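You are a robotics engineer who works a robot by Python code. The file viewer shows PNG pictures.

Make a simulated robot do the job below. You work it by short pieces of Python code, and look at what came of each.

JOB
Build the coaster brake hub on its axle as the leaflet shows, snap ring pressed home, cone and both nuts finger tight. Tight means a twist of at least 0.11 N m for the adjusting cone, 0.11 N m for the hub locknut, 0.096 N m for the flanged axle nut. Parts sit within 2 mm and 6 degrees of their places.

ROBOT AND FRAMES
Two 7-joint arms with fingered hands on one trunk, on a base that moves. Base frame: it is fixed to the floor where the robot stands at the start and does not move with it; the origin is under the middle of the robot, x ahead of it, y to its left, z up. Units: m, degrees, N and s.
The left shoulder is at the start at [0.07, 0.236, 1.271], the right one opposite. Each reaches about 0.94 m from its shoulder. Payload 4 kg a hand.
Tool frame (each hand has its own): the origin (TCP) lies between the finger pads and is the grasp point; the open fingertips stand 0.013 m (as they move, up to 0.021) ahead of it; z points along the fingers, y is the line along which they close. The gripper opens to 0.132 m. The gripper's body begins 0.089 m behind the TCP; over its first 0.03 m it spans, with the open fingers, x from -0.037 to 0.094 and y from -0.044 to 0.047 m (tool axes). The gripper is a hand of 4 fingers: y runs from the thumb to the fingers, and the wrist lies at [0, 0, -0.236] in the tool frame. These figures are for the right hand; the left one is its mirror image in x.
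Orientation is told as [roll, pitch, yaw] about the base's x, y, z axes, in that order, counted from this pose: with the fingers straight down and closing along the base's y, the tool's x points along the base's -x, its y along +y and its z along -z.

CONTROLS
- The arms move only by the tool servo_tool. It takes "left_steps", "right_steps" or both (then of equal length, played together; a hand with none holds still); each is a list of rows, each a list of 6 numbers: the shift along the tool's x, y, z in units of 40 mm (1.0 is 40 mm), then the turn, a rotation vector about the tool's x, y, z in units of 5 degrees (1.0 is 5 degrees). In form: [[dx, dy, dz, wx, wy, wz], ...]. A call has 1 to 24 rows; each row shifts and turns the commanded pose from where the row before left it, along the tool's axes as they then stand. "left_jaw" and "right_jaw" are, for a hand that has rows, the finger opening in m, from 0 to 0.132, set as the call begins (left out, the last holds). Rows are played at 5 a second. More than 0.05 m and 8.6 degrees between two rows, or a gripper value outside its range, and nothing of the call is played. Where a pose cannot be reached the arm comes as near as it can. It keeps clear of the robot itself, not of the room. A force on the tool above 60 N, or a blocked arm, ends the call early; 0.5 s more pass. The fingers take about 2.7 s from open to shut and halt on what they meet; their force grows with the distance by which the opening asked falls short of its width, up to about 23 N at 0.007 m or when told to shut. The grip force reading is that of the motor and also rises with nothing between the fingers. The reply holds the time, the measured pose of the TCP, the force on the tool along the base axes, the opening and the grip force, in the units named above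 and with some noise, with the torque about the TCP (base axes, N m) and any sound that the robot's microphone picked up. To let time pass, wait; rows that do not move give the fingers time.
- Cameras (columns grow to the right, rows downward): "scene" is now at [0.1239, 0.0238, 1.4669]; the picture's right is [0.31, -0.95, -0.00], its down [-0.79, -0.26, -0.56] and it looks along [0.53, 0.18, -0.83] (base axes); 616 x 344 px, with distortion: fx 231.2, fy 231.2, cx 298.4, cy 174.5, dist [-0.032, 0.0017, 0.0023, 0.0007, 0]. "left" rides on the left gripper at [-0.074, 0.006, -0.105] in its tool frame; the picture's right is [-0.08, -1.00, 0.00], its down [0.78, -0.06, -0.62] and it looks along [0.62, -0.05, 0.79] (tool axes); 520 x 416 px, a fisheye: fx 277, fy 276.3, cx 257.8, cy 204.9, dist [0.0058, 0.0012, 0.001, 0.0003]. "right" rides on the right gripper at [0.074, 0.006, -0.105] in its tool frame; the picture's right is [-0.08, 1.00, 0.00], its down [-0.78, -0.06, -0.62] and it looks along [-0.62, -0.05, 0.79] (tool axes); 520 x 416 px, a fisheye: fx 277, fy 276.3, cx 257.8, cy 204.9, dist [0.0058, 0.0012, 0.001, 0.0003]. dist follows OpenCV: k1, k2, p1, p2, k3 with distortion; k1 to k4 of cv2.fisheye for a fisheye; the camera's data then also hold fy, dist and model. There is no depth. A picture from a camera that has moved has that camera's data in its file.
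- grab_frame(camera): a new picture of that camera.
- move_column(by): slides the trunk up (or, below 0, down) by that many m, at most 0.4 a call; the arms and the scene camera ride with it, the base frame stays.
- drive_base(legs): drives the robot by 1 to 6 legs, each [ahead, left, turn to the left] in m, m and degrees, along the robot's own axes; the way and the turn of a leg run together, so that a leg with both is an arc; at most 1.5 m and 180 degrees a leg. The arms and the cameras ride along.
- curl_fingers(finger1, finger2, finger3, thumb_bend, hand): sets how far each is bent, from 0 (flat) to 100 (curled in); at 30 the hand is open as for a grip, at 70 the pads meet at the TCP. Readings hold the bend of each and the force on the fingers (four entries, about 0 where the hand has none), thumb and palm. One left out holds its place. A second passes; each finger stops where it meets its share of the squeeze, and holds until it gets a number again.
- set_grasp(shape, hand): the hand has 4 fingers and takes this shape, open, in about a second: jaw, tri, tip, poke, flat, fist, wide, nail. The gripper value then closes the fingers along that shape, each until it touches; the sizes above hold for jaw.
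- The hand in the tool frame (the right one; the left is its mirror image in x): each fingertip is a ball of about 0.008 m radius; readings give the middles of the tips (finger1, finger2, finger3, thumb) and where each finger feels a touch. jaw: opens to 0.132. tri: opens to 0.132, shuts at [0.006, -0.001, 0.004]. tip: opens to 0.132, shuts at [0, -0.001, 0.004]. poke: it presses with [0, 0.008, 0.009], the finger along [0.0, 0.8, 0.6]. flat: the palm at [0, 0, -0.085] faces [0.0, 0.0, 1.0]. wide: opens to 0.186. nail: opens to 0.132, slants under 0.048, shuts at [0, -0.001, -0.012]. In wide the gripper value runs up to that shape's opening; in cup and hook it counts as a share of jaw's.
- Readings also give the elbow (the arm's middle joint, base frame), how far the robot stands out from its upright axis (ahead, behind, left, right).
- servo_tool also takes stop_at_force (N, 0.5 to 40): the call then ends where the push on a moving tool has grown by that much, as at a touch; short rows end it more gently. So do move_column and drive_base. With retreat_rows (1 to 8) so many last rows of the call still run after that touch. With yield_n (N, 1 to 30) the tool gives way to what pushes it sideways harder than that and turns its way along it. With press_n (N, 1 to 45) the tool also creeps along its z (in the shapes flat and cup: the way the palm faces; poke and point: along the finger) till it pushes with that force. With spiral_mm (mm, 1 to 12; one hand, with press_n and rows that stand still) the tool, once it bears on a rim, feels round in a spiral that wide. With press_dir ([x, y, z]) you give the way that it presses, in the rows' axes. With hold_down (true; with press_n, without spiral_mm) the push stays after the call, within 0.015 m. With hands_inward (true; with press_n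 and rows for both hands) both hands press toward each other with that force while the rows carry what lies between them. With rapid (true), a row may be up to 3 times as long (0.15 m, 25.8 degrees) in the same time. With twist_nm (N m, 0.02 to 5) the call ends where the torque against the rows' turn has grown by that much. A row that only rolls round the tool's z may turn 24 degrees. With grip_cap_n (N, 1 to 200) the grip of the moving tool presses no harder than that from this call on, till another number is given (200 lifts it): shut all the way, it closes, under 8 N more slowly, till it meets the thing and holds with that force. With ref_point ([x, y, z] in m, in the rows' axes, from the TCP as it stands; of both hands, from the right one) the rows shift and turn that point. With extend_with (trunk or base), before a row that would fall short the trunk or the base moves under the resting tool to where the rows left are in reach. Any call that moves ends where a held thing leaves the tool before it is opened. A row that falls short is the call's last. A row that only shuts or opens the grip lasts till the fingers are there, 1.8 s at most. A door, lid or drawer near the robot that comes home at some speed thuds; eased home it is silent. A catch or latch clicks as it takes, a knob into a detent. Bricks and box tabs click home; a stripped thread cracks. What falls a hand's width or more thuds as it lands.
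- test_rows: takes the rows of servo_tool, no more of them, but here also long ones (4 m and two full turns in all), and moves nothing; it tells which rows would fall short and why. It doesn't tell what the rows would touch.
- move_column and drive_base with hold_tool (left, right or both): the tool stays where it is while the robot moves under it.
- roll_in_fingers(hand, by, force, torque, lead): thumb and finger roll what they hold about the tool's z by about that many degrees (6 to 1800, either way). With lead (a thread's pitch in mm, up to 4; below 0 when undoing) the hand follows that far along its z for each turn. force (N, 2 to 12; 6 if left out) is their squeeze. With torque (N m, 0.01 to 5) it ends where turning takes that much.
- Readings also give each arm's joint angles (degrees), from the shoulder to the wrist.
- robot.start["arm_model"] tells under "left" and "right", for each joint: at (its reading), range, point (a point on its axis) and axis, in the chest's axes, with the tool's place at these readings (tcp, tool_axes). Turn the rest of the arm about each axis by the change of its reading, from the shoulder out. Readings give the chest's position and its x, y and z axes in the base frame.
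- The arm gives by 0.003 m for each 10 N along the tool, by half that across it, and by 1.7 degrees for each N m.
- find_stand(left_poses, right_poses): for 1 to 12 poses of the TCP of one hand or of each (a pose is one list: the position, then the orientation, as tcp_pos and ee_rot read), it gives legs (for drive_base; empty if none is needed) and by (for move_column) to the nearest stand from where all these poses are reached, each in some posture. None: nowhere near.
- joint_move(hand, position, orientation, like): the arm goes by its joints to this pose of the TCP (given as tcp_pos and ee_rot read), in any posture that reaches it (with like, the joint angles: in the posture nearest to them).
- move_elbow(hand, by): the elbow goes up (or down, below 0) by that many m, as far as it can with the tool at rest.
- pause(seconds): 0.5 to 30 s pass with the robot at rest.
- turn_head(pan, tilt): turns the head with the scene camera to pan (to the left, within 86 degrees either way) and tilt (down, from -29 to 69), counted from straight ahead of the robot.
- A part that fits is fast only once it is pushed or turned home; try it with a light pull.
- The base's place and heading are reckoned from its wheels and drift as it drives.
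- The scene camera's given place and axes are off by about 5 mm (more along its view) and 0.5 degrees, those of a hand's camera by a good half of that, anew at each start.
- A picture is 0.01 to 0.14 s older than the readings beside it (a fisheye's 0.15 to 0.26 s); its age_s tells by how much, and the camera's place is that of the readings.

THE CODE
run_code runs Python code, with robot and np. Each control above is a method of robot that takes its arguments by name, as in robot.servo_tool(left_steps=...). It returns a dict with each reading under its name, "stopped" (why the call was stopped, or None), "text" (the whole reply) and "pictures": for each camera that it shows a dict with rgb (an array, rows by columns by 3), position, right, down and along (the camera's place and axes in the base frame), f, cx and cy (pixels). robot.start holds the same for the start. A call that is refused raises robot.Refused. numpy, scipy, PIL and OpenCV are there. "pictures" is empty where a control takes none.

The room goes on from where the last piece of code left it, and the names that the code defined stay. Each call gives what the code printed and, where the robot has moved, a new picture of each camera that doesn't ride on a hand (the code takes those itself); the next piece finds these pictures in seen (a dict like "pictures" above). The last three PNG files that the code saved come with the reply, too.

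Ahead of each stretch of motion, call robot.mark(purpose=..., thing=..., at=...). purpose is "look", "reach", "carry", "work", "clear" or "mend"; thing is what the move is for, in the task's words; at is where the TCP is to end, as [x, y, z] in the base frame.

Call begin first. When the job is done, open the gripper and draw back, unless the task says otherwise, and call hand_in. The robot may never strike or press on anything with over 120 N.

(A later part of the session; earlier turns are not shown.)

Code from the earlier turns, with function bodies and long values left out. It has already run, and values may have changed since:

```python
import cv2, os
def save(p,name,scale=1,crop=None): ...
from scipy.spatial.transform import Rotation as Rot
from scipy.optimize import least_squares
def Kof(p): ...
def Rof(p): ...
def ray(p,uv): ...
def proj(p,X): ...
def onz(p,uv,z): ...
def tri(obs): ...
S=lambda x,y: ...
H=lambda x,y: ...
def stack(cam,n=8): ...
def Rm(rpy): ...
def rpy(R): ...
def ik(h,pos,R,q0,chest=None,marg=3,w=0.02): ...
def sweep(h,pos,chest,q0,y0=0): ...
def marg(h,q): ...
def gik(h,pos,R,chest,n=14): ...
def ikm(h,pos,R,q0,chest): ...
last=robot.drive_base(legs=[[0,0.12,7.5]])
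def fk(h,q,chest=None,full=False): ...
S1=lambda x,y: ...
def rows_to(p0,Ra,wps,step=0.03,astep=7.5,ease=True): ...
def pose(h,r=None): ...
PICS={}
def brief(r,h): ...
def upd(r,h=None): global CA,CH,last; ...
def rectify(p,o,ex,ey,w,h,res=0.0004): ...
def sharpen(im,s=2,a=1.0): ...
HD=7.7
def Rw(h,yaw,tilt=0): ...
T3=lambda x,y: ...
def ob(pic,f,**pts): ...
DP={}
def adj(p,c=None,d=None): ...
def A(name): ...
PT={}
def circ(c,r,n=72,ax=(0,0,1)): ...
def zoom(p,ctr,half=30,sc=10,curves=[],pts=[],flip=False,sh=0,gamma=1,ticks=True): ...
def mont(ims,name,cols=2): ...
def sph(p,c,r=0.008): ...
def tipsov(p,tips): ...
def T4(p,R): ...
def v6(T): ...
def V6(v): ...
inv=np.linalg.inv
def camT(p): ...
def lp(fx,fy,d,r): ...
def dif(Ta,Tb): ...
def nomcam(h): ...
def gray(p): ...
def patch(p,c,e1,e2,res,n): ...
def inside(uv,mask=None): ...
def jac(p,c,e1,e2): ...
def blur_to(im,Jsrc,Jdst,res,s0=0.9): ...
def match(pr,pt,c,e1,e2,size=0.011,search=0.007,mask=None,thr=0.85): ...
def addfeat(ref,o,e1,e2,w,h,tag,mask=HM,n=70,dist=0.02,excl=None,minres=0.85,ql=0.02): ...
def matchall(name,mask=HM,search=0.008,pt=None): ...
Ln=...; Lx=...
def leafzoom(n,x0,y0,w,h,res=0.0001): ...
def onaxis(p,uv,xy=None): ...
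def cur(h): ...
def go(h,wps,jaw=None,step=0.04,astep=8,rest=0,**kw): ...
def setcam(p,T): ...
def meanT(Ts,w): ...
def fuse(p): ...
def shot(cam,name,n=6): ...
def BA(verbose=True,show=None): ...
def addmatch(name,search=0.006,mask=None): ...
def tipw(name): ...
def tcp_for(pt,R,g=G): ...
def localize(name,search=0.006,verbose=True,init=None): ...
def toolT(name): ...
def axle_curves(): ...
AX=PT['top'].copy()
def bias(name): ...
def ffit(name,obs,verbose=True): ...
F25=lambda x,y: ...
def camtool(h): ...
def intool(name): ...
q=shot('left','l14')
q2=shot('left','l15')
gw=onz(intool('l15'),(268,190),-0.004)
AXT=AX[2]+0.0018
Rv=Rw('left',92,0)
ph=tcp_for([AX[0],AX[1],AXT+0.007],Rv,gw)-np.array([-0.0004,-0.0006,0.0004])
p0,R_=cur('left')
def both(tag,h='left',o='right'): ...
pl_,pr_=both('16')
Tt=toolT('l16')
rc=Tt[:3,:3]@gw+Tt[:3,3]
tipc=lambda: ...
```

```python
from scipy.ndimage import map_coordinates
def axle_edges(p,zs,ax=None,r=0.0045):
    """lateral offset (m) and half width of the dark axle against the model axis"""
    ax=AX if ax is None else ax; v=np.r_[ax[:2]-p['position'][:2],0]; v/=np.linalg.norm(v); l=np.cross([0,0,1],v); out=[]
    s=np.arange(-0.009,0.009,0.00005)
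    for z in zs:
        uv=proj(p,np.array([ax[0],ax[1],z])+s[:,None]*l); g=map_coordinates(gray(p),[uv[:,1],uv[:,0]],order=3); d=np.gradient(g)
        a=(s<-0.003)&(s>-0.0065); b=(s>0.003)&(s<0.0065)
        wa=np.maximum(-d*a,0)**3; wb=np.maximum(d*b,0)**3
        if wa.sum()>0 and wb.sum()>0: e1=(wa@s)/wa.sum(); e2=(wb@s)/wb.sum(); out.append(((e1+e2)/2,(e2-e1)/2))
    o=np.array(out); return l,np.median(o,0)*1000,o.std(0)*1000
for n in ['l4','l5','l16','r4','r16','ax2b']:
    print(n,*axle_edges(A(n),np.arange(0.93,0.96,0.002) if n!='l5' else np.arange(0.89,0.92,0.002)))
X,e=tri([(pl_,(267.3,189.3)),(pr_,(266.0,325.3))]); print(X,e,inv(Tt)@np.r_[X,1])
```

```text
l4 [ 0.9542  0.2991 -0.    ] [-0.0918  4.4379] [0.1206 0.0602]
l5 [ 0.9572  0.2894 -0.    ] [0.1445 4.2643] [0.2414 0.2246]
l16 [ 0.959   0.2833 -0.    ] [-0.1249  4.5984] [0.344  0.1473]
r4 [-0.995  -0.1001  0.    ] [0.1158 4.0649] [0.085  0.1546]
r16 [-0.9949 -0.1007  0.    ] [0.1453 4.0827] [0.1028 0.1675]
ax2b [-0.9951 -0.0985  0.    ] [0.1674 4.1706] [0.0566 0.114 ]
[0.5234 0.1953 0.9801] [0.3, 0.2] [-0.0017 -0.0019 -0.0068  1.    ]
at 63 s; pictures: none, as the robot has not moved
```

```python
AX[0]-=0.0001
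def nudge(h,d,rest=2,step=0.004,**kw):
    p0,R_=cur(h); return go(h,[(p0+np.array(d),R_,step)],rest=rest,**kw)
nudge('left',np.array([AX[0],AX[1],AXT+0.0028])-X)
pl_,pr_=both('17')
rc=np.array([AX[0],AX[1],AXT+0.0028])
mont([zoom(pl_,proj(pl_,rc)+[0,-4],(36,32),12,[circ(rc,0.0095),tipc(),circ(rc,0.0052,40)],flip=True,sh=1),zoom(pr_,proj(pr_,rc)+[0,-4],(27,24),16,[circ(rc,0.0095),tipc()],flip=True,sh=1)],'a.png')
```

```text
t=64.1 left pos=[0.5201, 0.1921, 0.9673] rot=[0.2, 0.1, 99.5] F=[0.2, 0.2, 1.0] M=[-0.01, 0.01, -0.01] open=0.0094 grip=4.8 ff=[0.0, 4.6, 0.0, 0.0, 4.6, 0.0] || left joints allow a turn about the tool's z of: [180.0, -180.0]
   read-cmd [ 0.3  0.8 -2.5 -0.1  0.2 -0.2]
l17 19 [ 1.06  1.34 -0.42  0.08 -0.01  0.07] +- [0.18 0.35 0.32 0.08 0.1  0.08] med 0.08
r17 22 [ 0.49 -0.45 -0.18  0.05 -0.04  0.03] +- [0.16 0.15 0.26 0.04 0.06 0.04] med 0.05
at 64 s; pictures: scene, a.png
```

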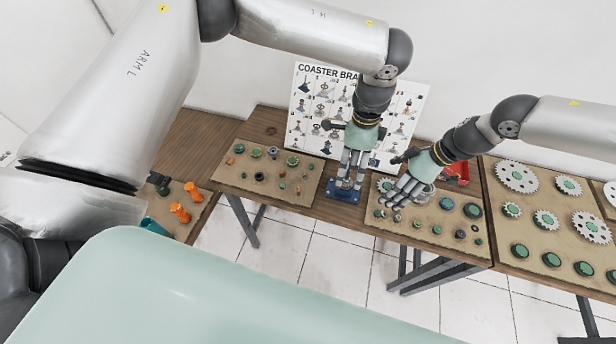

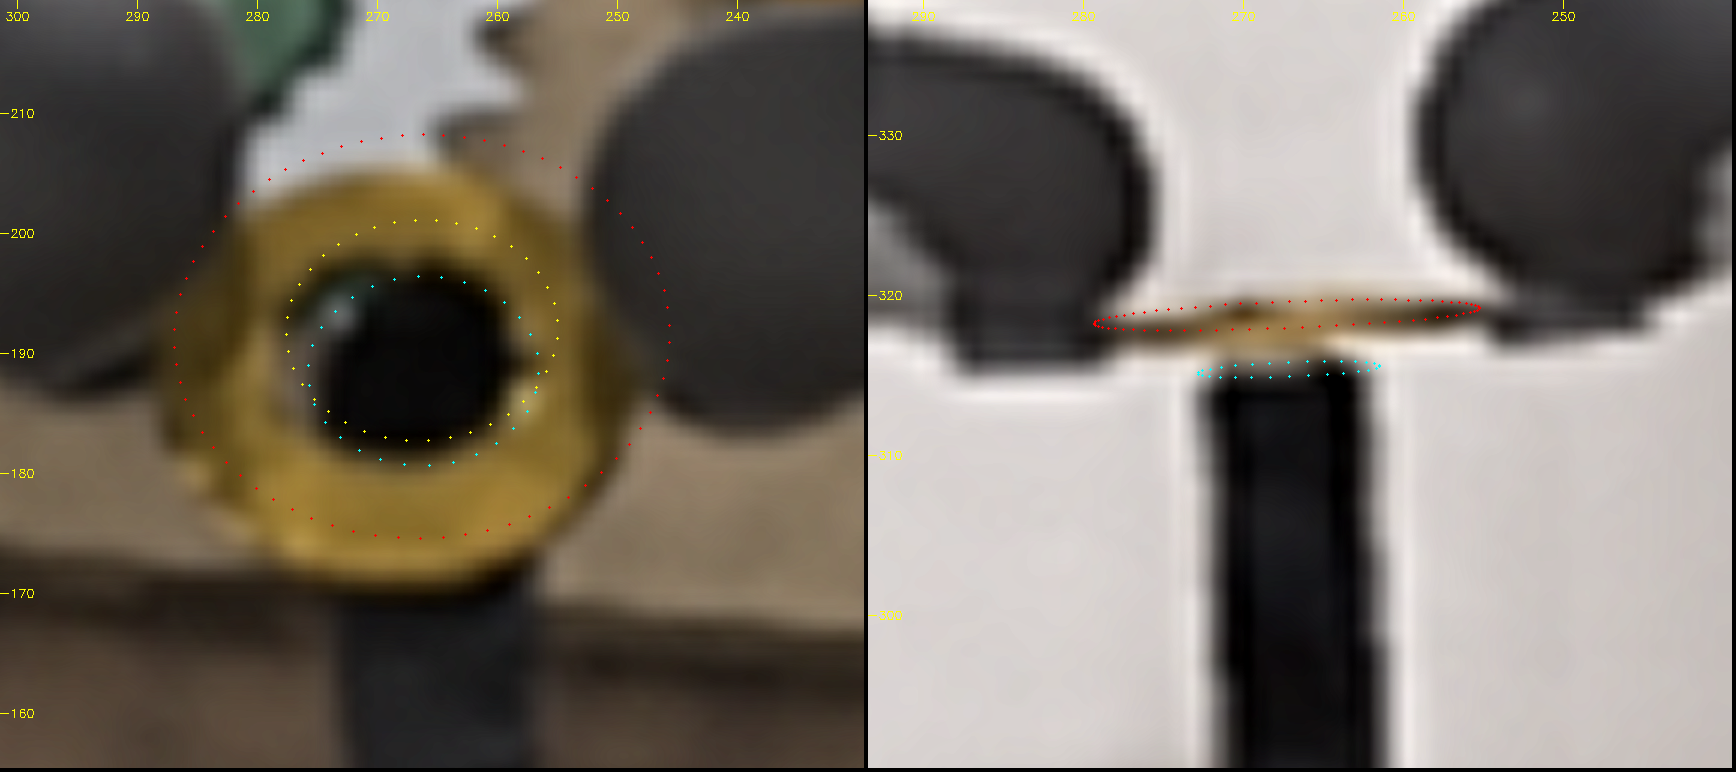

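```python
X,e=tri([(pl_,(268.0,188.6)),(pr_,(266.7,319.0))]); print(X,e)
d=np.array([AX[0],AX[1],X[2]-0.0005])-X; print(d)
nudge('left',d)
pl_,pr_=both('18'); print(bias('l16'),bias('l17'),bias('l18'))
rc=np.array([AX[0],AX[1],X[2]-0.0005])
mont([zoom(pl_,proj(pl_,rc)+[0,-4],(36,32),12,[circ(rc,0.0095),tipc(),circ(rc,0.0052,40)],flip=True,sh=1),zoom(pr_,proj(pr_,rc)+[0,-4],(27,24),16,[circ(rc,0.0095),tipc()],flip=True,sh=1)],'a.png')
```

```text
[0.5228 0.195  0.975 ] [0.1, 0.0]
[-0.0002 -0.0021 -0.0005]
t=64.9 left pos=[0.5202, 0.1892, 0.9669] rot=[0.2, 0.1, 99.5] F=[0.0, -0.4, 0.1] M=[0.01, -0.03, 0.02] open=0.0094 grip=4.6 ff=[0.0, 4.6, 0.0, 0.0, 4.6, 0.1] || left joints allow a turn about the tool's z of: [180.0, -180.0]
   read-cmd [ 0.6 -0.  -2.4 -0.1  0.2 -0.2]
l18 19 [ 0.58  1.82 -0.2   0.09 -0.    0.1 ] +- [0.18 0.34 0.32 0.07 0.1  0.08] med 0.07
r18 22 [ 0.45 -0.46 -0.15  0.06 -0.04  0.04] +- [0.16 0.15 0.26 0.04 0.06 0.05] med 0.05
[ 0.0012 -0.0004 -0.0015] [ 0.0013  0.0015 -0.0013] [ 0.0009  0.0019 -0.0012]
at 65 s; pictures: scene, a.png
```

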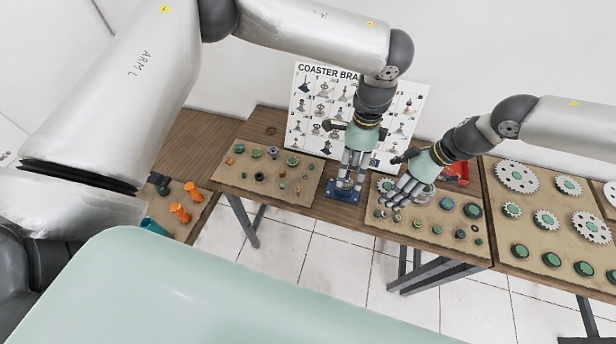

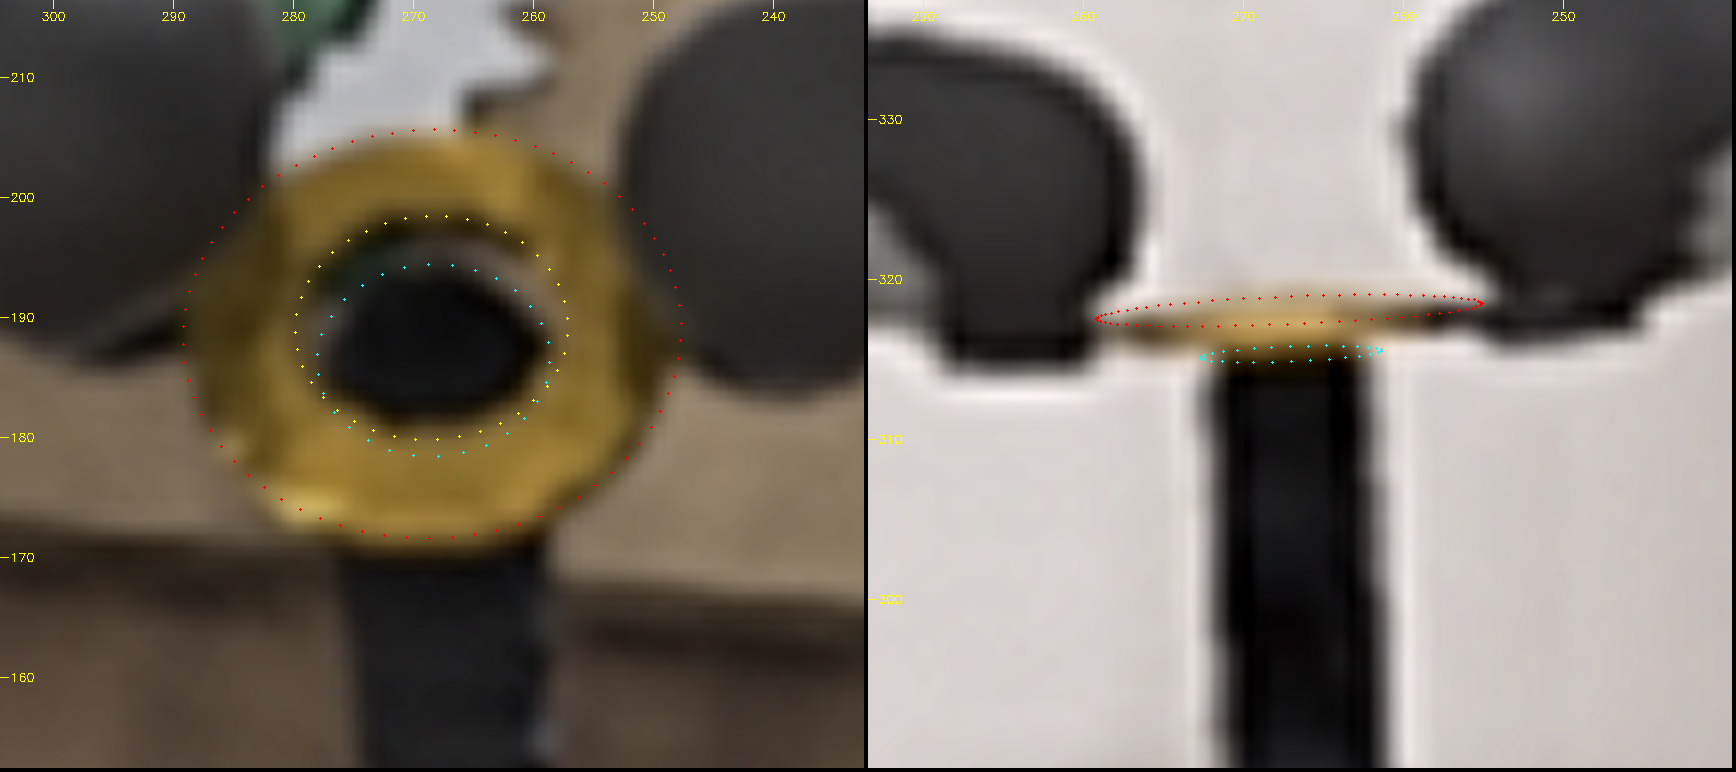

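```python
p0,R_=cur('left')
go('left',[(p0+[0,0,-0.008],R_,0.003),(p0+[0,0,-0.072],R_,0.008)],stop_at_force=3)
pl_,pr_=both('19')
rc=toolT('l19')[:3,:3]@gw+toolT('l19')[:3,3]; print(rc)
mont([zoom(pl_,proj(pl_,rc)+[0,-14],(48,42),9,[],flip=True,sh=1),zoom(pr_,proj(pr_,rc)+[0,-10],(36,32),12,[],flip=True,sh=1)],'a.png')
```

```text
t=68.5 left pos=[0.5199, 0.1902, 0.896] rot=[0.2, 0.1, 99.5] F=[0.4, -0.2, 0.6] M=[-0.02, 0.0, -0.01] open=0.0087 grip=5.0 ff=[0.0, 7.3, 0.0, 0.0, 5.7, 0.1] || left joints allow a turn about the tool's z of: [180.0, -180.0]
   read-cmd [ 0.3  1.  -1.3 -0.1  0.2 -0.2]
l19 10 [ 0.36  2.24 -0.76  0.06 -0.03  0.01] +- [0.27 0.34 0.42 0.09 0.12 0.11] med 0.10
r19 22 [ 0.48 -0.59 -0.16  0.06 -0.04  0.01] +- [0.16 0.15 0.26 0.04 0.06 0.04] med 0.04
[0.5224 0.1916 0.8999]
at 69 s; pictures: scene, a.png
```

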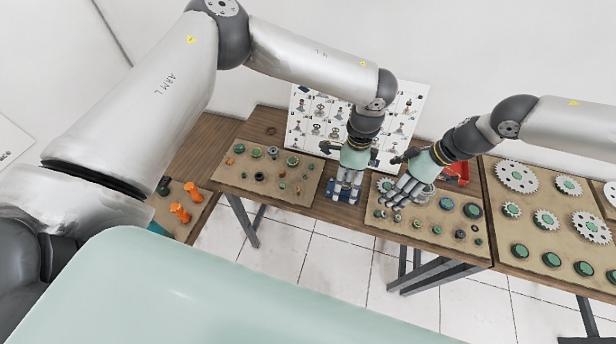

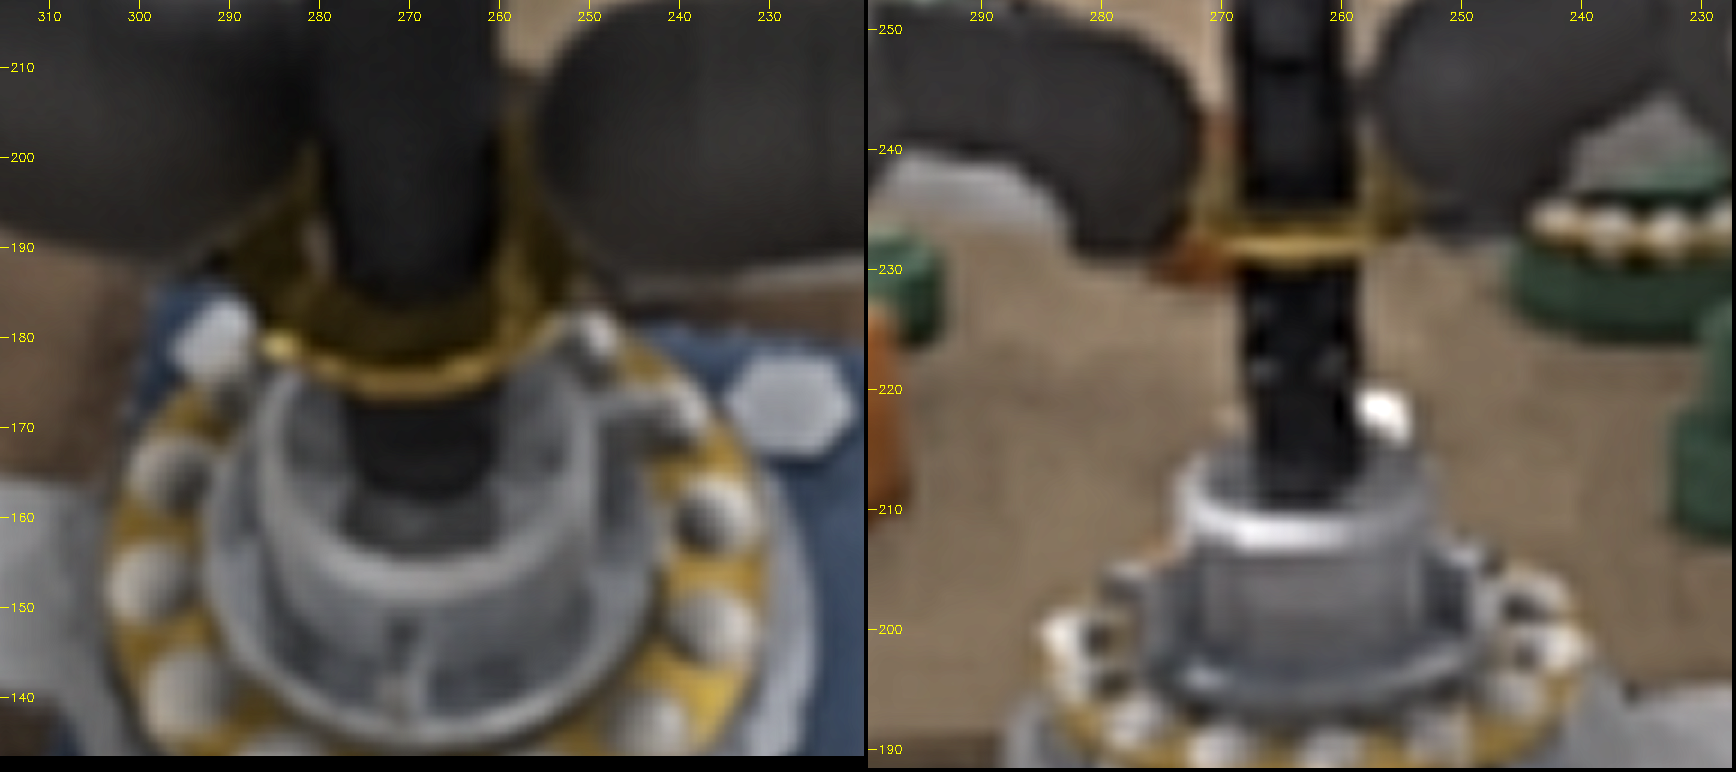

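```python
def t3(**k): return tri([(A(n),T3(*u)) for n,u in k.items()])
LM=dict(pegTall=t3(matL=(593,412),ax1=(785,550),l1=(444,540)),pegLow=t3(matL=(1057,345),ax1=(1082,594),l1=(420,298)),pegMid=t3(ax1=(1143,820),l1=(722,128),l2=(351,560)),
 clutch=t3(matL=(1162,563),ax1=(1105,748),l1=(604,213)),driver=t3(matL=(913,745),ax1=(914,838),l1=(684,468),l2=(704,755)),
 shoe1=t3(matL=(948,169),ax1=(1064,481),l1=(305,367)),shoe2=t3(matL=(968,480),ax1=(1012,672),l1=(491,374)))
for k,v in LM.items(): print(k,v)
OBST={'pegTall':(*LM['pegTall'][0][:2],0.009,0.842),'pegLow':(*LM['pegLow'][0][:2],0.009,0.826),'pegMid':(*LM['pegMid'][0][:2],0.008,0.838),'clutch':(*LM['clutch'][0][:2],0.014,0.827),
 'driver':(*LM['driver'][0][:2],0.021,0.868),'shoe1':(*LM['shoe1'][0][:2],0.012,0.837),'shoe2':(*LM['shoe2'][0][:2],0.012,0.837),'retA':(*PT['retA'][:2],0.0215,0.829),'spacer':(*PT['spacer'][:2],0.021,0.826),
 'pegB':(*PT['retB'][:2],0.021,0.829),'stand':(0.5226,0.1929,0.026,0.885),'standL':(0.519,0.215,0.035,0.85),'axle':(0.5226,0.1929,0.005,0.973),'shoe3':(0.4612,0.5987,0.015,0.819)}
def handpts(h,shape,w):
    sx=1 if h=='right' else -1; a=w/2; P_=[]
    def seg(ps,r):
        for p,q_ in zip(ps[:-1],ps[1:]):
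            for s in np.linspace(0,1,5): P_.append(np.r_[np.array(p)*(1-s)+np.array(q_)*s,r])
    if shape=='nail':
        seg([(0,a+0.008,-0.011),(0,a+0.032,-0.014),(0,a*0.6+0.052,-0.042),(0,0.035,-0.085)],0.009); seg([(0,-a-0.009,-0.012),(0,-a-0.032,-0.016),(0,-a*.6-0.05,-0.04),(0,-0.03,-0.085)],0.0105)
    else:
        seg([(0,a+0.007,0.005),(0,a+0.026,-0.01),(0,a*0.6+0.042,-0.04),(0,0.035,-0.085)],0.009); seg([(0,-a-0.009,0.003),(0,-a-0.018,-0.016),(0,-a*.6-0.036,-0.04),(0,-0.03,-0.085)],0.0105)
    for x in (-0.023,0.023):
        seg([(x,0.103,-0.012),(x,0.093,-0.004),(x,0.083,0.001)],0.008); seg([(x,0.09,-0.005),(x,0.068,-0.045),(x,0.035,-0.085)],0.011)
    P_.append(np.r_[sx*0.076,0.006,-0.113,0.024]); 
    for z in (-0.125,-0.16,-0.2,-0.236,-0.29): P_.append(np.r_[0,0,z,0.046])
    return np.array(P_)
def clear(h,shape,w,p,R,skip=()):
    Hp=handpts(h,shape,w); Xw=Hp[:,:3]@R.T+p; best=(9,'')
    for k,(x,y,r,zt) in OBST.items():
        if k in skip: continue
        d=np.hypot(np.maximum(np.hypot(Xw[:,0]-x,Xw[:,1]-y)-r,0),np.maximum(Xw[:,2]-zt,0))-Hp[:,3]
        if d.min()<best[0]: best=(round(float(d.min()),3),k)
    u=(Xw-PT['lBL'])@Lx; d=(Xw-PT['lBL'])@Ln-Hp[:,3]; d=np.hypot(np.maximum(d+Hp[:,3],0),np.maximum(np.maximum(-u,u-0.42),0))-Hp[:,3]
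    if d.min()<best[0]: best=(round(float(d.min()),3),'leaflet')
    return best
print([(y,clear('left','nail',0.028,np.r_[PT['spring'][:2],0.809],Rw('left',y))) for y in range(0,250,10)])
```

```text
pegTall (array([0.5612, 0.3231, 0.83  ]), [2.4, 2.4, 0.5])
pegLow (array([0.4478, 0.3791, 0.825 ]), [1.7, 0.8, 1.0])
pegMid (array([0.4284, 0.5161, 0.8331]), [0.7, 0.1, 1.2])
clutch (array([0.4452, 0.4648, 0.8277]), [0.9, 0.6, 0.2])
driver (array([0.5421, 0.4605, 0.8582]), [0.4, 1.0, 0.9, 0.9])
shoe1 (array([0.4509, 0.3199, 0.8371]), [0.8, 0.3, 0.2])
shoe2 (array([0.4863, 0.3973, 0.8381]), [1.1, 1.1, 0.7])
[(0, (-0.011, 'shoe2')), (10, (-0.005, 'shoe2')), (20, (-0.007, 'shoe2')), (30, (-0.011, 'pegLow')), (40, (-0.009, 'shoe2')), (50, (-0.005, 'pegLow')), (60, (-0.011, 'pegLow')), (70, (-0.011, 'pegTall')), (80, (-0.011, 'pegTall')), (90, (-0.01, 'pegTall')), (100, (-0.005, 'shoe1')), (110, (-0.004, 'shoe1')), (120, (0.001, 'shoe1')), (130, (-0.002, 'retA')), (140, (-0.006, 'standL')), (150, (-0.011, 'standL')), (160, (-0.011, 'standL')), (170, (-0.011, 'standL')), (180, (-0.011, 'standL')), (190, (-0.011, 'standL')), (200, (-0.011, 'standL')), (210, (-0.004, 'standL')), (220, (0.011, 'standL')), (230, (0.004, 'pegTall')), (240, (-0.004, 'pegTall'))]
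at 69 s; pictures: none, as the robot has not moved
```

```python
RI,RO,HA,HS=0.0100,0.0137,53.,0.026
def shoe_outline(c,az,z,n=10,ri=None,ro=None,ha=None):
    ri=ri or RI; ro=ro or RO; ha=ha or HA
    a=np.radians(az+np.linspace(-ha,ha,2*n)); e=np.c_[np.cos(a),np.sin(a)]
    P_=np.r_[e*ro,e*ri,np.linspace(e[0]*ri,e[0]*ro,4),np.linspace(e[-1]*ri,e[-1]*ro,4)]+np.array(c[:2])
    return np.c_[P_,np.full(len(P_),z)]
def orange(p):
    f=p['rgb'].astype(np.float32); return np.clip(((f[...,0]-f[...,2])/(f.sum(2)+20)-0.24)/0.10,0,1)
def shoe_faces(ri,ro,ha,hs,n=8):
    a=np.radians(np.linspace(-ha,ha,n+1)); F=[]
    for i in range(n):
        F.append([[r*np.cos(t),r*np.sin(t),z] for r in (ri,ro) for t in a[i:i+2] for z in (0,hs)])
    return np.array(F)
def sil(p,T,F,x0,y0,w,h,ss=6):
    im=np.zeros((h*ss,w*ss),np.uint8); uv=proj(p,F.reshape(-1,3)@T[:3,:3].T+T[:3,3]).reshape(len(F),8,2)
    for u in uv: cv2.fillConvexPoly(im,cv2.convexHull(((u-[x0,y0]+.5)*ss*16-8).astype(np.int32)),255,cv2.LINE_8,4)
    return cv2.GaussianBlur(cv2.resize(im.astype(np.float32)/255,(w,h),interpolation=cv2.INTER_AREA),(0,0),0.7)
from scipy.optimize import minimize
def fitshoe(pics,c,az,z0=0.8108,dims=False):
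    D=[]
    for n in pics:
        p=A(n); u=proj(p,np.r_[np.array(c[:2])+0.01*np.array([np.cos(np.radians(az)),np.sin(np.radians(az))]),z0+0.013]); hw=int(0.024*277/np.linalg.norm(p['position']-np.r_[c[:2],z0]))+3
        x0,y0=max(int(u[0])-hw,0),max(int(u[1])-hw,0); D.append((p,x0,y0,orange(p)[y0:y0+2*hw,x0:x0+2*hw]))
    def cost(x):
        F=shoe_faces(RI,RO,HA,HS) if not dims else shoe_faces(RI+x[3]/1e3,RO+x[4]/1e3,HA+x[5]*3,HS+x[6]/1e3)
        T=T4([c[0]+x[0]/1e3,c[1]+x[1]/1e3,z0],Rot.from_euler('z',az+x[2]*4,degrees=True).as_matrix())
        return sum(((sil(p,T,F,x0,y0,o.shape[1],o.shape[0])-o)**2).sum() for p,x0,y0,o in D)
    n=7 if dims else 3; x=np.zeros(n)
    for k in (2,0.7): s=minimize(cost,x,method='Nelder-Mead',options=dict(initial_simplex=np.r_[[x],x+k*np.eye(n)],xatol=0.03,fatol=0.02)); x=s.x
    print(x.round(2),round(s.fun,1)); return np.array(c[:2])+x[:2]/1e3,az+x[2]*4
SH1=fitshoe(['matL','ax1','l1','ax2b'],(0.447,0.331),-75); SH2=fitshoe(['matL','ax1','l1','l2'],(0.481,0.407),-55); print(SH1,SH2)
mont([zoom(A(n),proj(A(n),np.r_[s_[0],0.828]),22,11,[shoe_outline(s_[0],s_[1],0.8108+HS),shoe_outline(s_[0],s_[1],0.8108)],flip=True,sh=.7) for s_ in (SH1,SH2) for n in ['matL','ax1','l1']],'a.png',3)
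```

```text
[-2.64 -0.27  5.19] 234.3
[ 0.8  -2.14  2.58] 423.9
(array([0.4444, 0.3307]), np.float64(-54.23416579162215)) (array([0.4818, 0.4049]), np.float64(-44.69635359977525))
at 69 s; pictures: a.png
```

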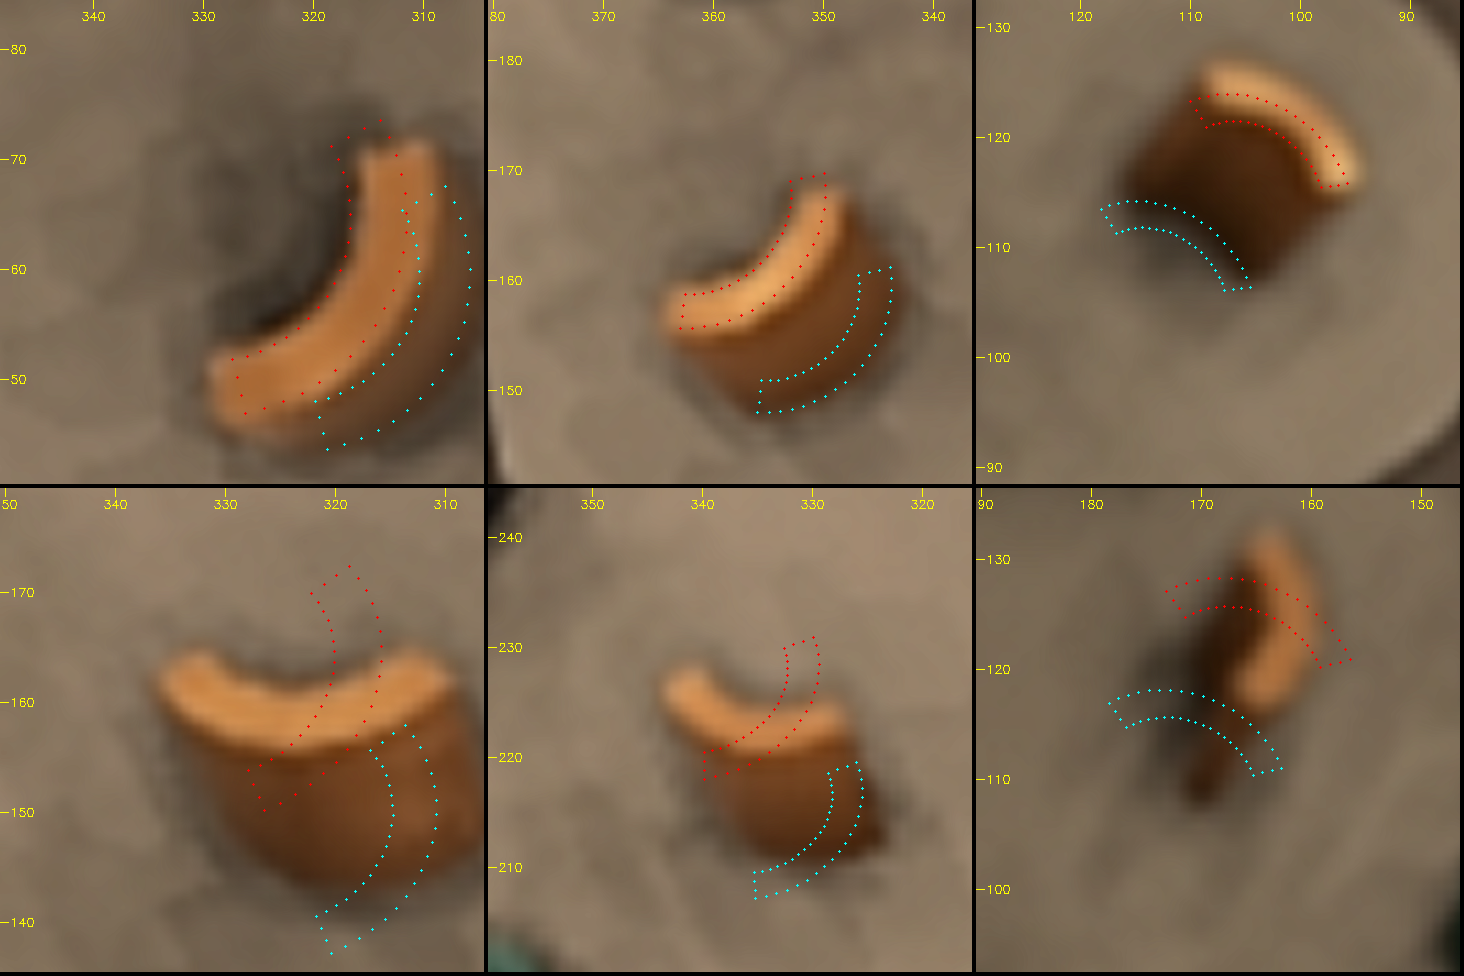

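```python
def corner(c,az,z,r,t): a=np.radians(az+t); return np.array([c[0]+r*np.cos(a),c[1]+r*np.sin(a),z])
def fitcorners(sets,x0):
    def f(x):
        ri,ro,ha,z=x[-4:]; r=[]
        for i,ob_ in enumerate(sets):
            c=x[3*i:3*i+2]/1e3; az=x[3*i+2]
            for n,outer,inner,mid in ob_:
                p=A(n)
                for rr,uv in ((ro,outer),(ri,inner)):
                    pr=proj(p,np.array([corner(c,az,z/1e3,rr/1e3,t) for t in (-ha,ha)])); e1=pr-np.array(uv); e2=pr[::-1]-np.array(uv)
                    r+=list((e1 if (e1**2).sum()<(e2**2).sum() else e2).ravel())
                if mid:
                    cv_=proj(p,np.array([corner(c,az,z/1e3,ro/1e3,t) for t in np.linspace(-40,40,200)])); r.append(2*np.linalg.norm(cv_-mid,axis=1).min())
        return np.array(r)
    s=least_squares(f,x0); print(s.x.round(2),s.fun.std()); return s.x
x=fitcorners([[('matL',[(309.5,71.3),(329,46.8)],[(315.3,70.5),(329.3,51.8)],(314,51.5)),('ax1',[(348,168),(363.3,154.6)],[(351.5,168.7),(364,158.5)],None),('l1',[(108,126.3),(94.3,116)],[(109,123.2),(97.5,114.7)],None)],
 [('matL',[(336,161.7),(309.7,162)],[(332,164.7),(313.5,164.5)],(323,155.7)),('ax1',[(343.5,226),(326.5,222)],[(341,228.3),(329,224.8)],(335,219.9))]],[445,329,-55,481,406,-110,10,13.7,53,837.])
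SH1=(x[:2]/1e3,x[2]); SH2=(x[3:5]/1e3,x[5]); RI,RO,HA=x[6]/1e3,x[7]/1e3,x[8]
mont([zoom(A(n),proj(A(n),np.r_[s_[0],0.832]),22,11,[shoe_outline(s_[0],s_[1],x[9]/1e3),shoe_outline(s_[0],s_[1],0.8108)],flip=True,sh=.7) for s_ in (SH1,SH2) for n in ['matL','ax1','l1']],'a.png',3)
del OBST['shoe1'],OBST['shoe2']
for k,s_ in (('shoe1',SH1),('shoe2',SH2)):
    for j,t in enumerate((-42,-14,14,42)): OBST[k+'_%d'%j]=(*corner(s_[0],s_[1],0,0.012,t)[:2],0.003,0.838)
del OBST['standL']
for j,(u,v) in enumerate([(-.012,.015),(.012,.015),(0,.015),(-.012,-.015),(.012,-.015),(0,-.015)]): OBST['blk%d'%j]=(*(AX[:2]+Rot.from_euler('z',HD,degrees=True).as_matrix()[:2,:2]@[u,v]),0.012,0.85)
OBST['plate']=(0.518,0.222,0.035,0.817); OBST['pegTall']=(0.5605,0.322,0.008,0.835)
for sh_ in ('nail','tip'): print([(y,clear('left',sh_,0.024,np.r_[PT['spring'][:2],0.809 if sh_=='nail' else 0.824],Rw('left',y))) for y in range(100,150,5)])
```

```text
[ 445.7   330.78  -65.62  492.2   406.43 -123.01   10.65   15.02   52.18  837.79] 0.6280143411419159
[(100, (-0.003, 'shoe1_0')), (105, (-0.005, 'shoe1_0')), (110, (-0.004, 'shoe1_0')), (115, (0.001, 'shoe1_0')), (120, (0.005, 'retA')), (125, (0.002, 'retA')), (130, (-0.001, 'retA')), (135, (-0.002, 'plate')), (140, (-0.01, 'plate')), (145, (-0.011, 'plate'))]
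[(100, (0.001, 'shoe1_0')), (105, (0.001, 'shoe1_0')), (110, (0.003, 'shoe1_0')), (115, (0.007, 'shoe1_0')), (120, (0.012, 'shoe1_0')), (125, (0.016, 'plate')), (130, (0.009, 'plate')), (135, (0.002, 'plate')), (140, (-0.002, 'plate')), (145, (-0.002, 'plate'))]
at 69 s; pictures: a.png
```

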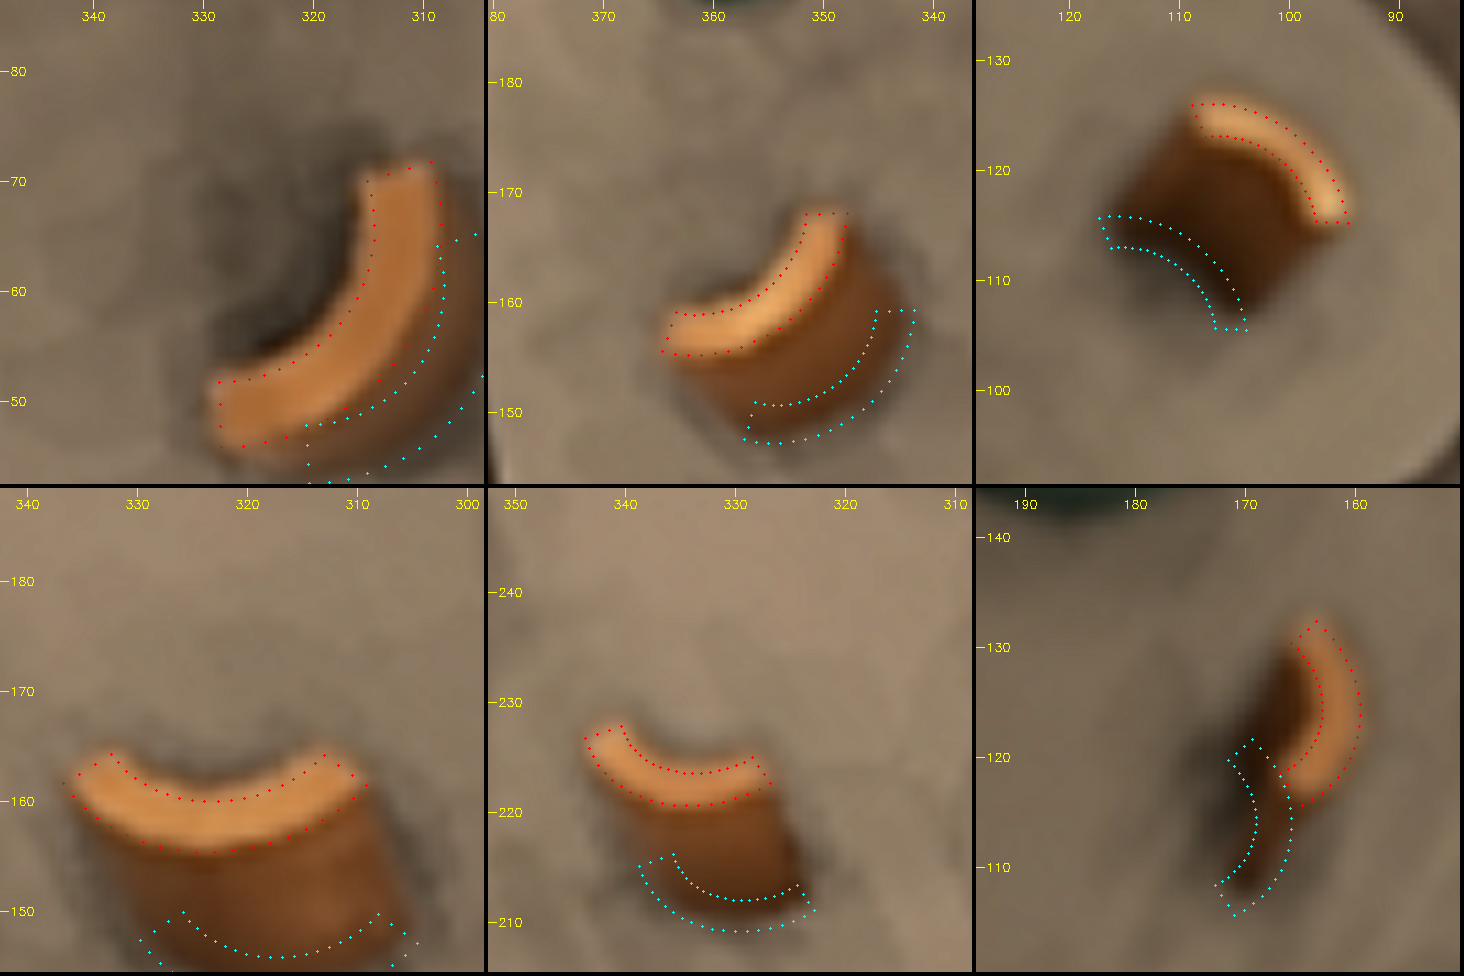

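```python
RI,RO,HA,HS=0.0106,0.0147,51.5,0.0262
p0,R_=cur('left')
robot.mark(purpose='clear',thing='brass washer',at=list(map(float,p0+[0,0.05,0])))
go('left',[],jaw=0.026,rest=2)
Rv=Rw('left',118,0); GN=np.array([0,-0.0015,0])
ps=tcp_for(np.r_[PT['spring'][:2],0.8105],Rv,GN)
robot.mark(purpose='reach',thing='return spring',at=list(map(float,ps)))
go('left',[(p0+[-0.005,0.04,0.002],R_,0.02),(ps+[0,-0.01,0.07],Rv,0.035),(ps+[0,0,0.035],Rv,0.018)],rest=2)
pl_,pr_=both('20'); print(bias('l20'))
mont([zoom(pl_,proj(pl_,PT['spring']),(48,42),9,[circ(np.r_[PT['spring'][:2],0.8108],0.007,30),circ(np.r_[PT['spring'][:2],0.8238],0.007,30)],flip=True,sh=1),zoom(pr_,proj(pr_,AX-[0,0,0.09]),(36,32),12,[],flip=True,sh=1)],'a.png')
save(pl_['rgb'][::-1,::-1],'b.png',2)
```

```text
t=70.4 left pos=[0.5198, 0.19, 0.8961] rot=[0.2, 0.1, 99.5] F=[0.0, 0.4, 0.0] M=[-0.02, -0.01, 0.02] open=0.0252 grip=0.1 ff=[0.0, 0.1, 0.0, 0.1, 0.1, 0.0] || left joints allow a turn about the tool's z of: [180.0, -180.0]
   read-cmd [ 0.2  0.8 -1.2 -0.1  0.2 -0.2]
t=73.2 left pos=[0.512, 0.3265, 0.844] rot=[0.1, -0.1, 125.9] F=[-0.5, 0.3, -0.5] M=[0.01, -0.01, -0.04] open=0.0252 grip=0.0 ff=[0.1, 0.0, 0.0, 0.0, 0.0, 0.0] || left joints allow a turn about the tool's z of: [190.0, -170.0]
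   read-cmd [-1.5  0.7 -1.5  0.   0.1  0.2]
l20 4 [-0.54  1.63 -1.17  0.07  0.13  0.09] +- [0.38 0.27 0.41 0.07 0.16 0.1 ] med 0.13
r20 22 [ 0.52 -0.09 -0.15  0.05 -0.04  0.03] +- [0.16 0.15 0.26 0.04 0.06 0.05] med 0.03
[-0.0012  0.0019 -0.0018]
at 73 s; pictures: scene, a.png, b.png
```

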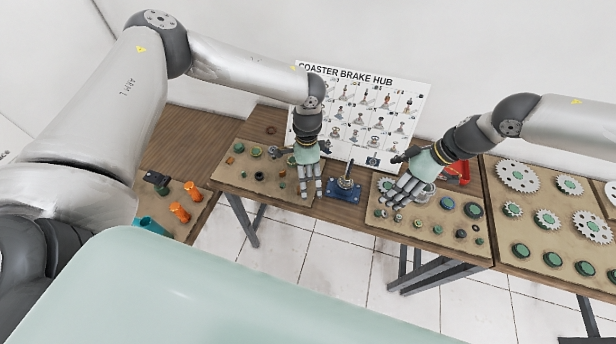

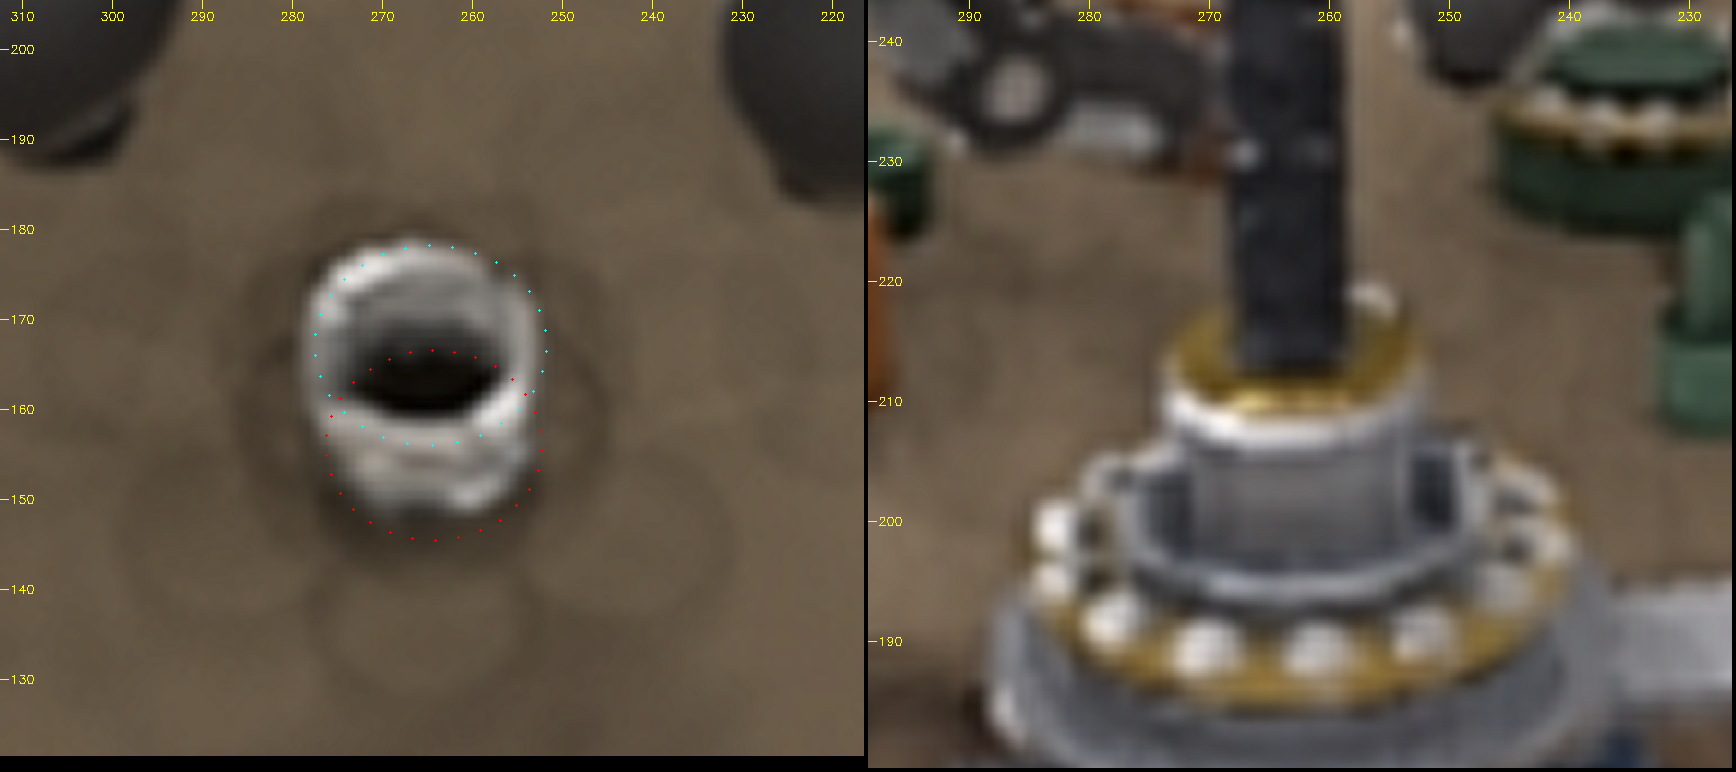

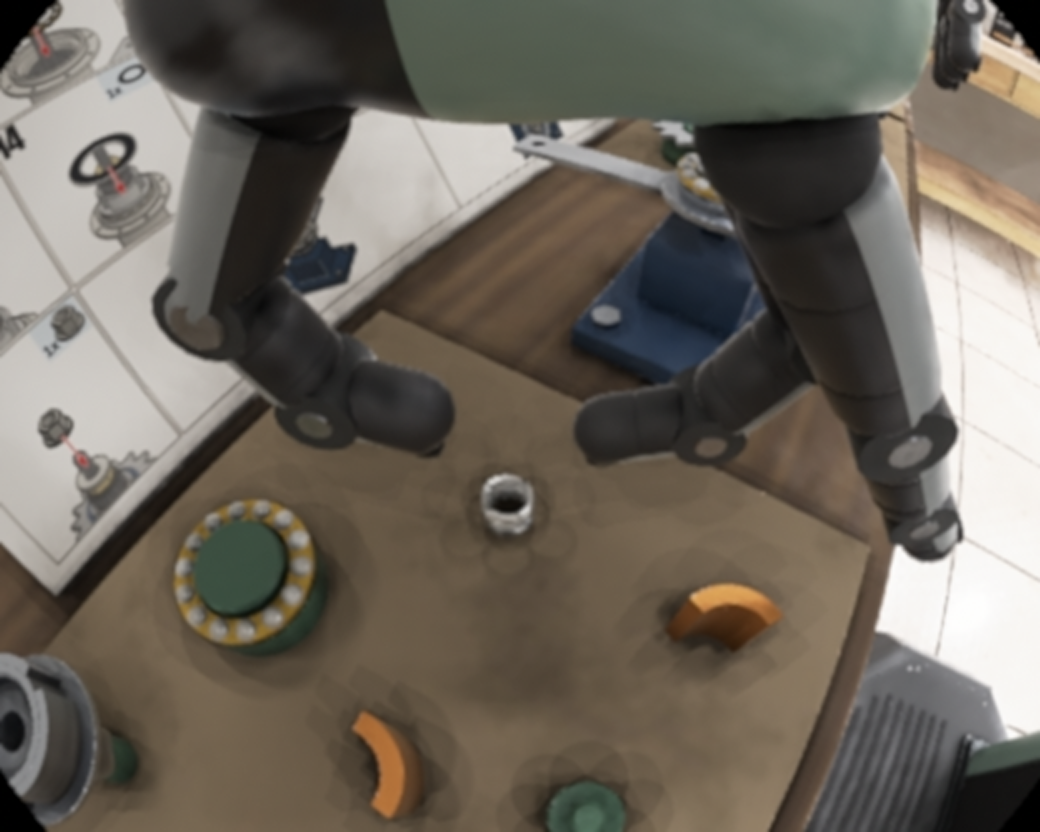

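```python
sp=onz(pl_,(265.3,167.3),0.8238); print(sp)
pt=tcp_for([sp[0],sp[1],0.811],Rv,GN)-bias('l20')*[0.8,0.8,0]
go('left',[(pt,Rv,0.008)],rest=2,stop_at_force=3)
q=shot('left','l21'); pa=intool('l21')
print(last.get('left_touch'))
mont([zoom(pa,(262,195),(70,45),7,[circ([0,-0.0015,0.811-0.8238],0.0068,30)],flip=True,sh=1,gamma=0.8)],'a.png',1)
```

```text
[0.515  0.327  0.8238]
t=75.1 left pos=[0.5138, 0.3248, 0.809] rot=[0.1, -0.1, 125.9] F=[-1.1, -0.2, -0.7] M=[-0.04, 0.05, 0.02] open=0.0252 grip=0.0 ff=[0.1, 0.0, 0.1, 0.0, 0.0, 0.0] || left joints allow a turn about the tool's z of: [190.0, -180.0]
   read-cmd [-1.   0.3 -2.   0.   0.1  0.2]
None
at 75 s; pictures: scene, a.png
```

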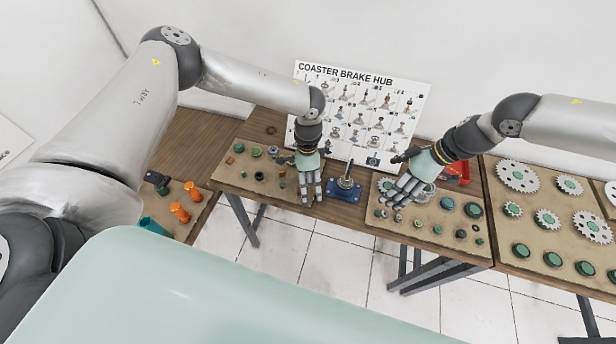

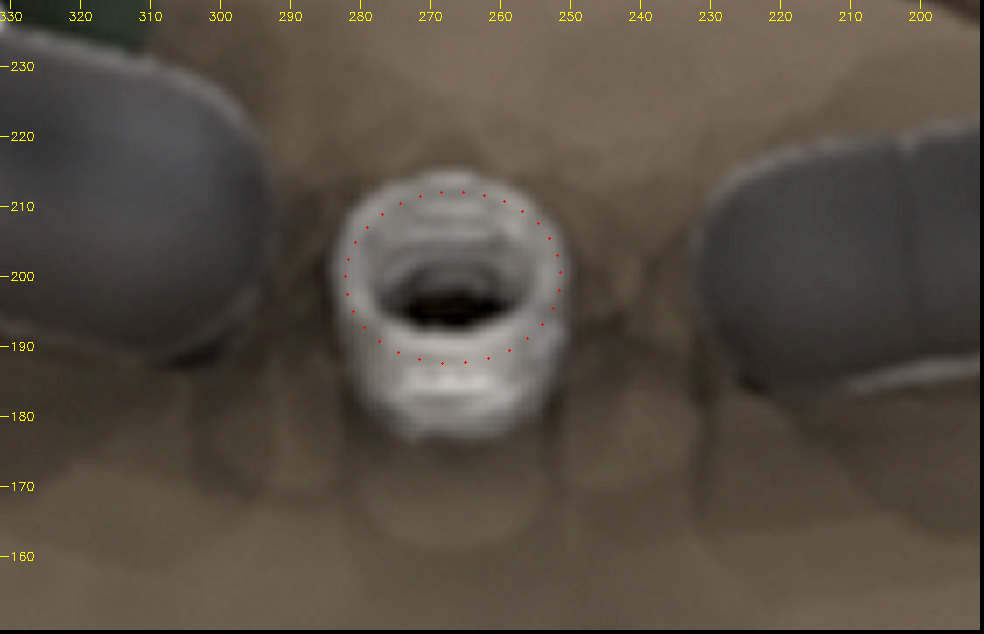

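```python
nudge('left',[0,0,-0.001],rest=4,jaw=0,grip_cap_n=4); print(last['left_fingertips'],last.get('left_touch'))
q=shot('left','l22')
ok=last['left_finger forces'][1]>1.5 and last['left_opening']>0.006
if ok:
    robot.mark(purpose='carry',thing='return spring',at=[float(AX[0]),float(AX[1]),0.90])
    nudge('left',[0,0,0.035],rest=1,step=0.009); print(last['left_fingertips'],last.get('left_touch'))
q2=shot('left','l23')
mont([zoom(x,(262,195),(70,45),7,flip=True,sh=1,gamma=0.8) for x in (q,q2)],'a.png',1)
```

```text
t=76.7 left pos=[0.5132, 0.3249, 0.8072] rot=[0.5, -0.1, 125.9] F=[-1.4, -0.5, 2.9] M=[-0.06, 0.22, -0.03] open=0.0101 grip=3.5 ff=[2.3, 4.2, 0.0, 0.1, 4.1, 0.0] || left joints allow a turn about the tool's z of: [190.0, -180.0]
   read-cmd [-1.6  0.4 -2.8 -0.2  0.5  0.2]
[[-0.0239, 0.0961, -0.0065], [-0.0001, 0.0122, -0.011], [0.0228, 0.0933, -0.0039], [0.0002, -0.0164, -0.0117]] [[-0.0228, 0.095, -0.0001], [-0.0007, 0.0061, -0.0106], None, [-0.0012, -0.0093, -0.0119]]
t=77.9 left pos=[0.514, 0.3228, 0.844] rot=[0.2, 0.1, 125.9] F=[-0.4, -0.8, 0.6] M=[-0.02, -0.01, -0.03] open=0.0103 grip=3.7 ff=[0.0, 4.0, 0.1, 0.0, 4.1, 0.0] || left joints allow a turn about the tool's z of: [190.0, -170.0]
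   read-cmd [-0.8 -1.7 -1.  -0.2  0.1  0.2]
[[-0.023, 0.0915, -0.003], [-0.0001, 0.0122, -0.011], [0.0225, 0.0943, -0.0049], [0.0001, -0.0172, -0.012]] [None, [-0.0006, 0.0063, -0.011], None, [-0.001, -0.0091, -0.0121]]
at 78 s; pictures: scene, a.png
```

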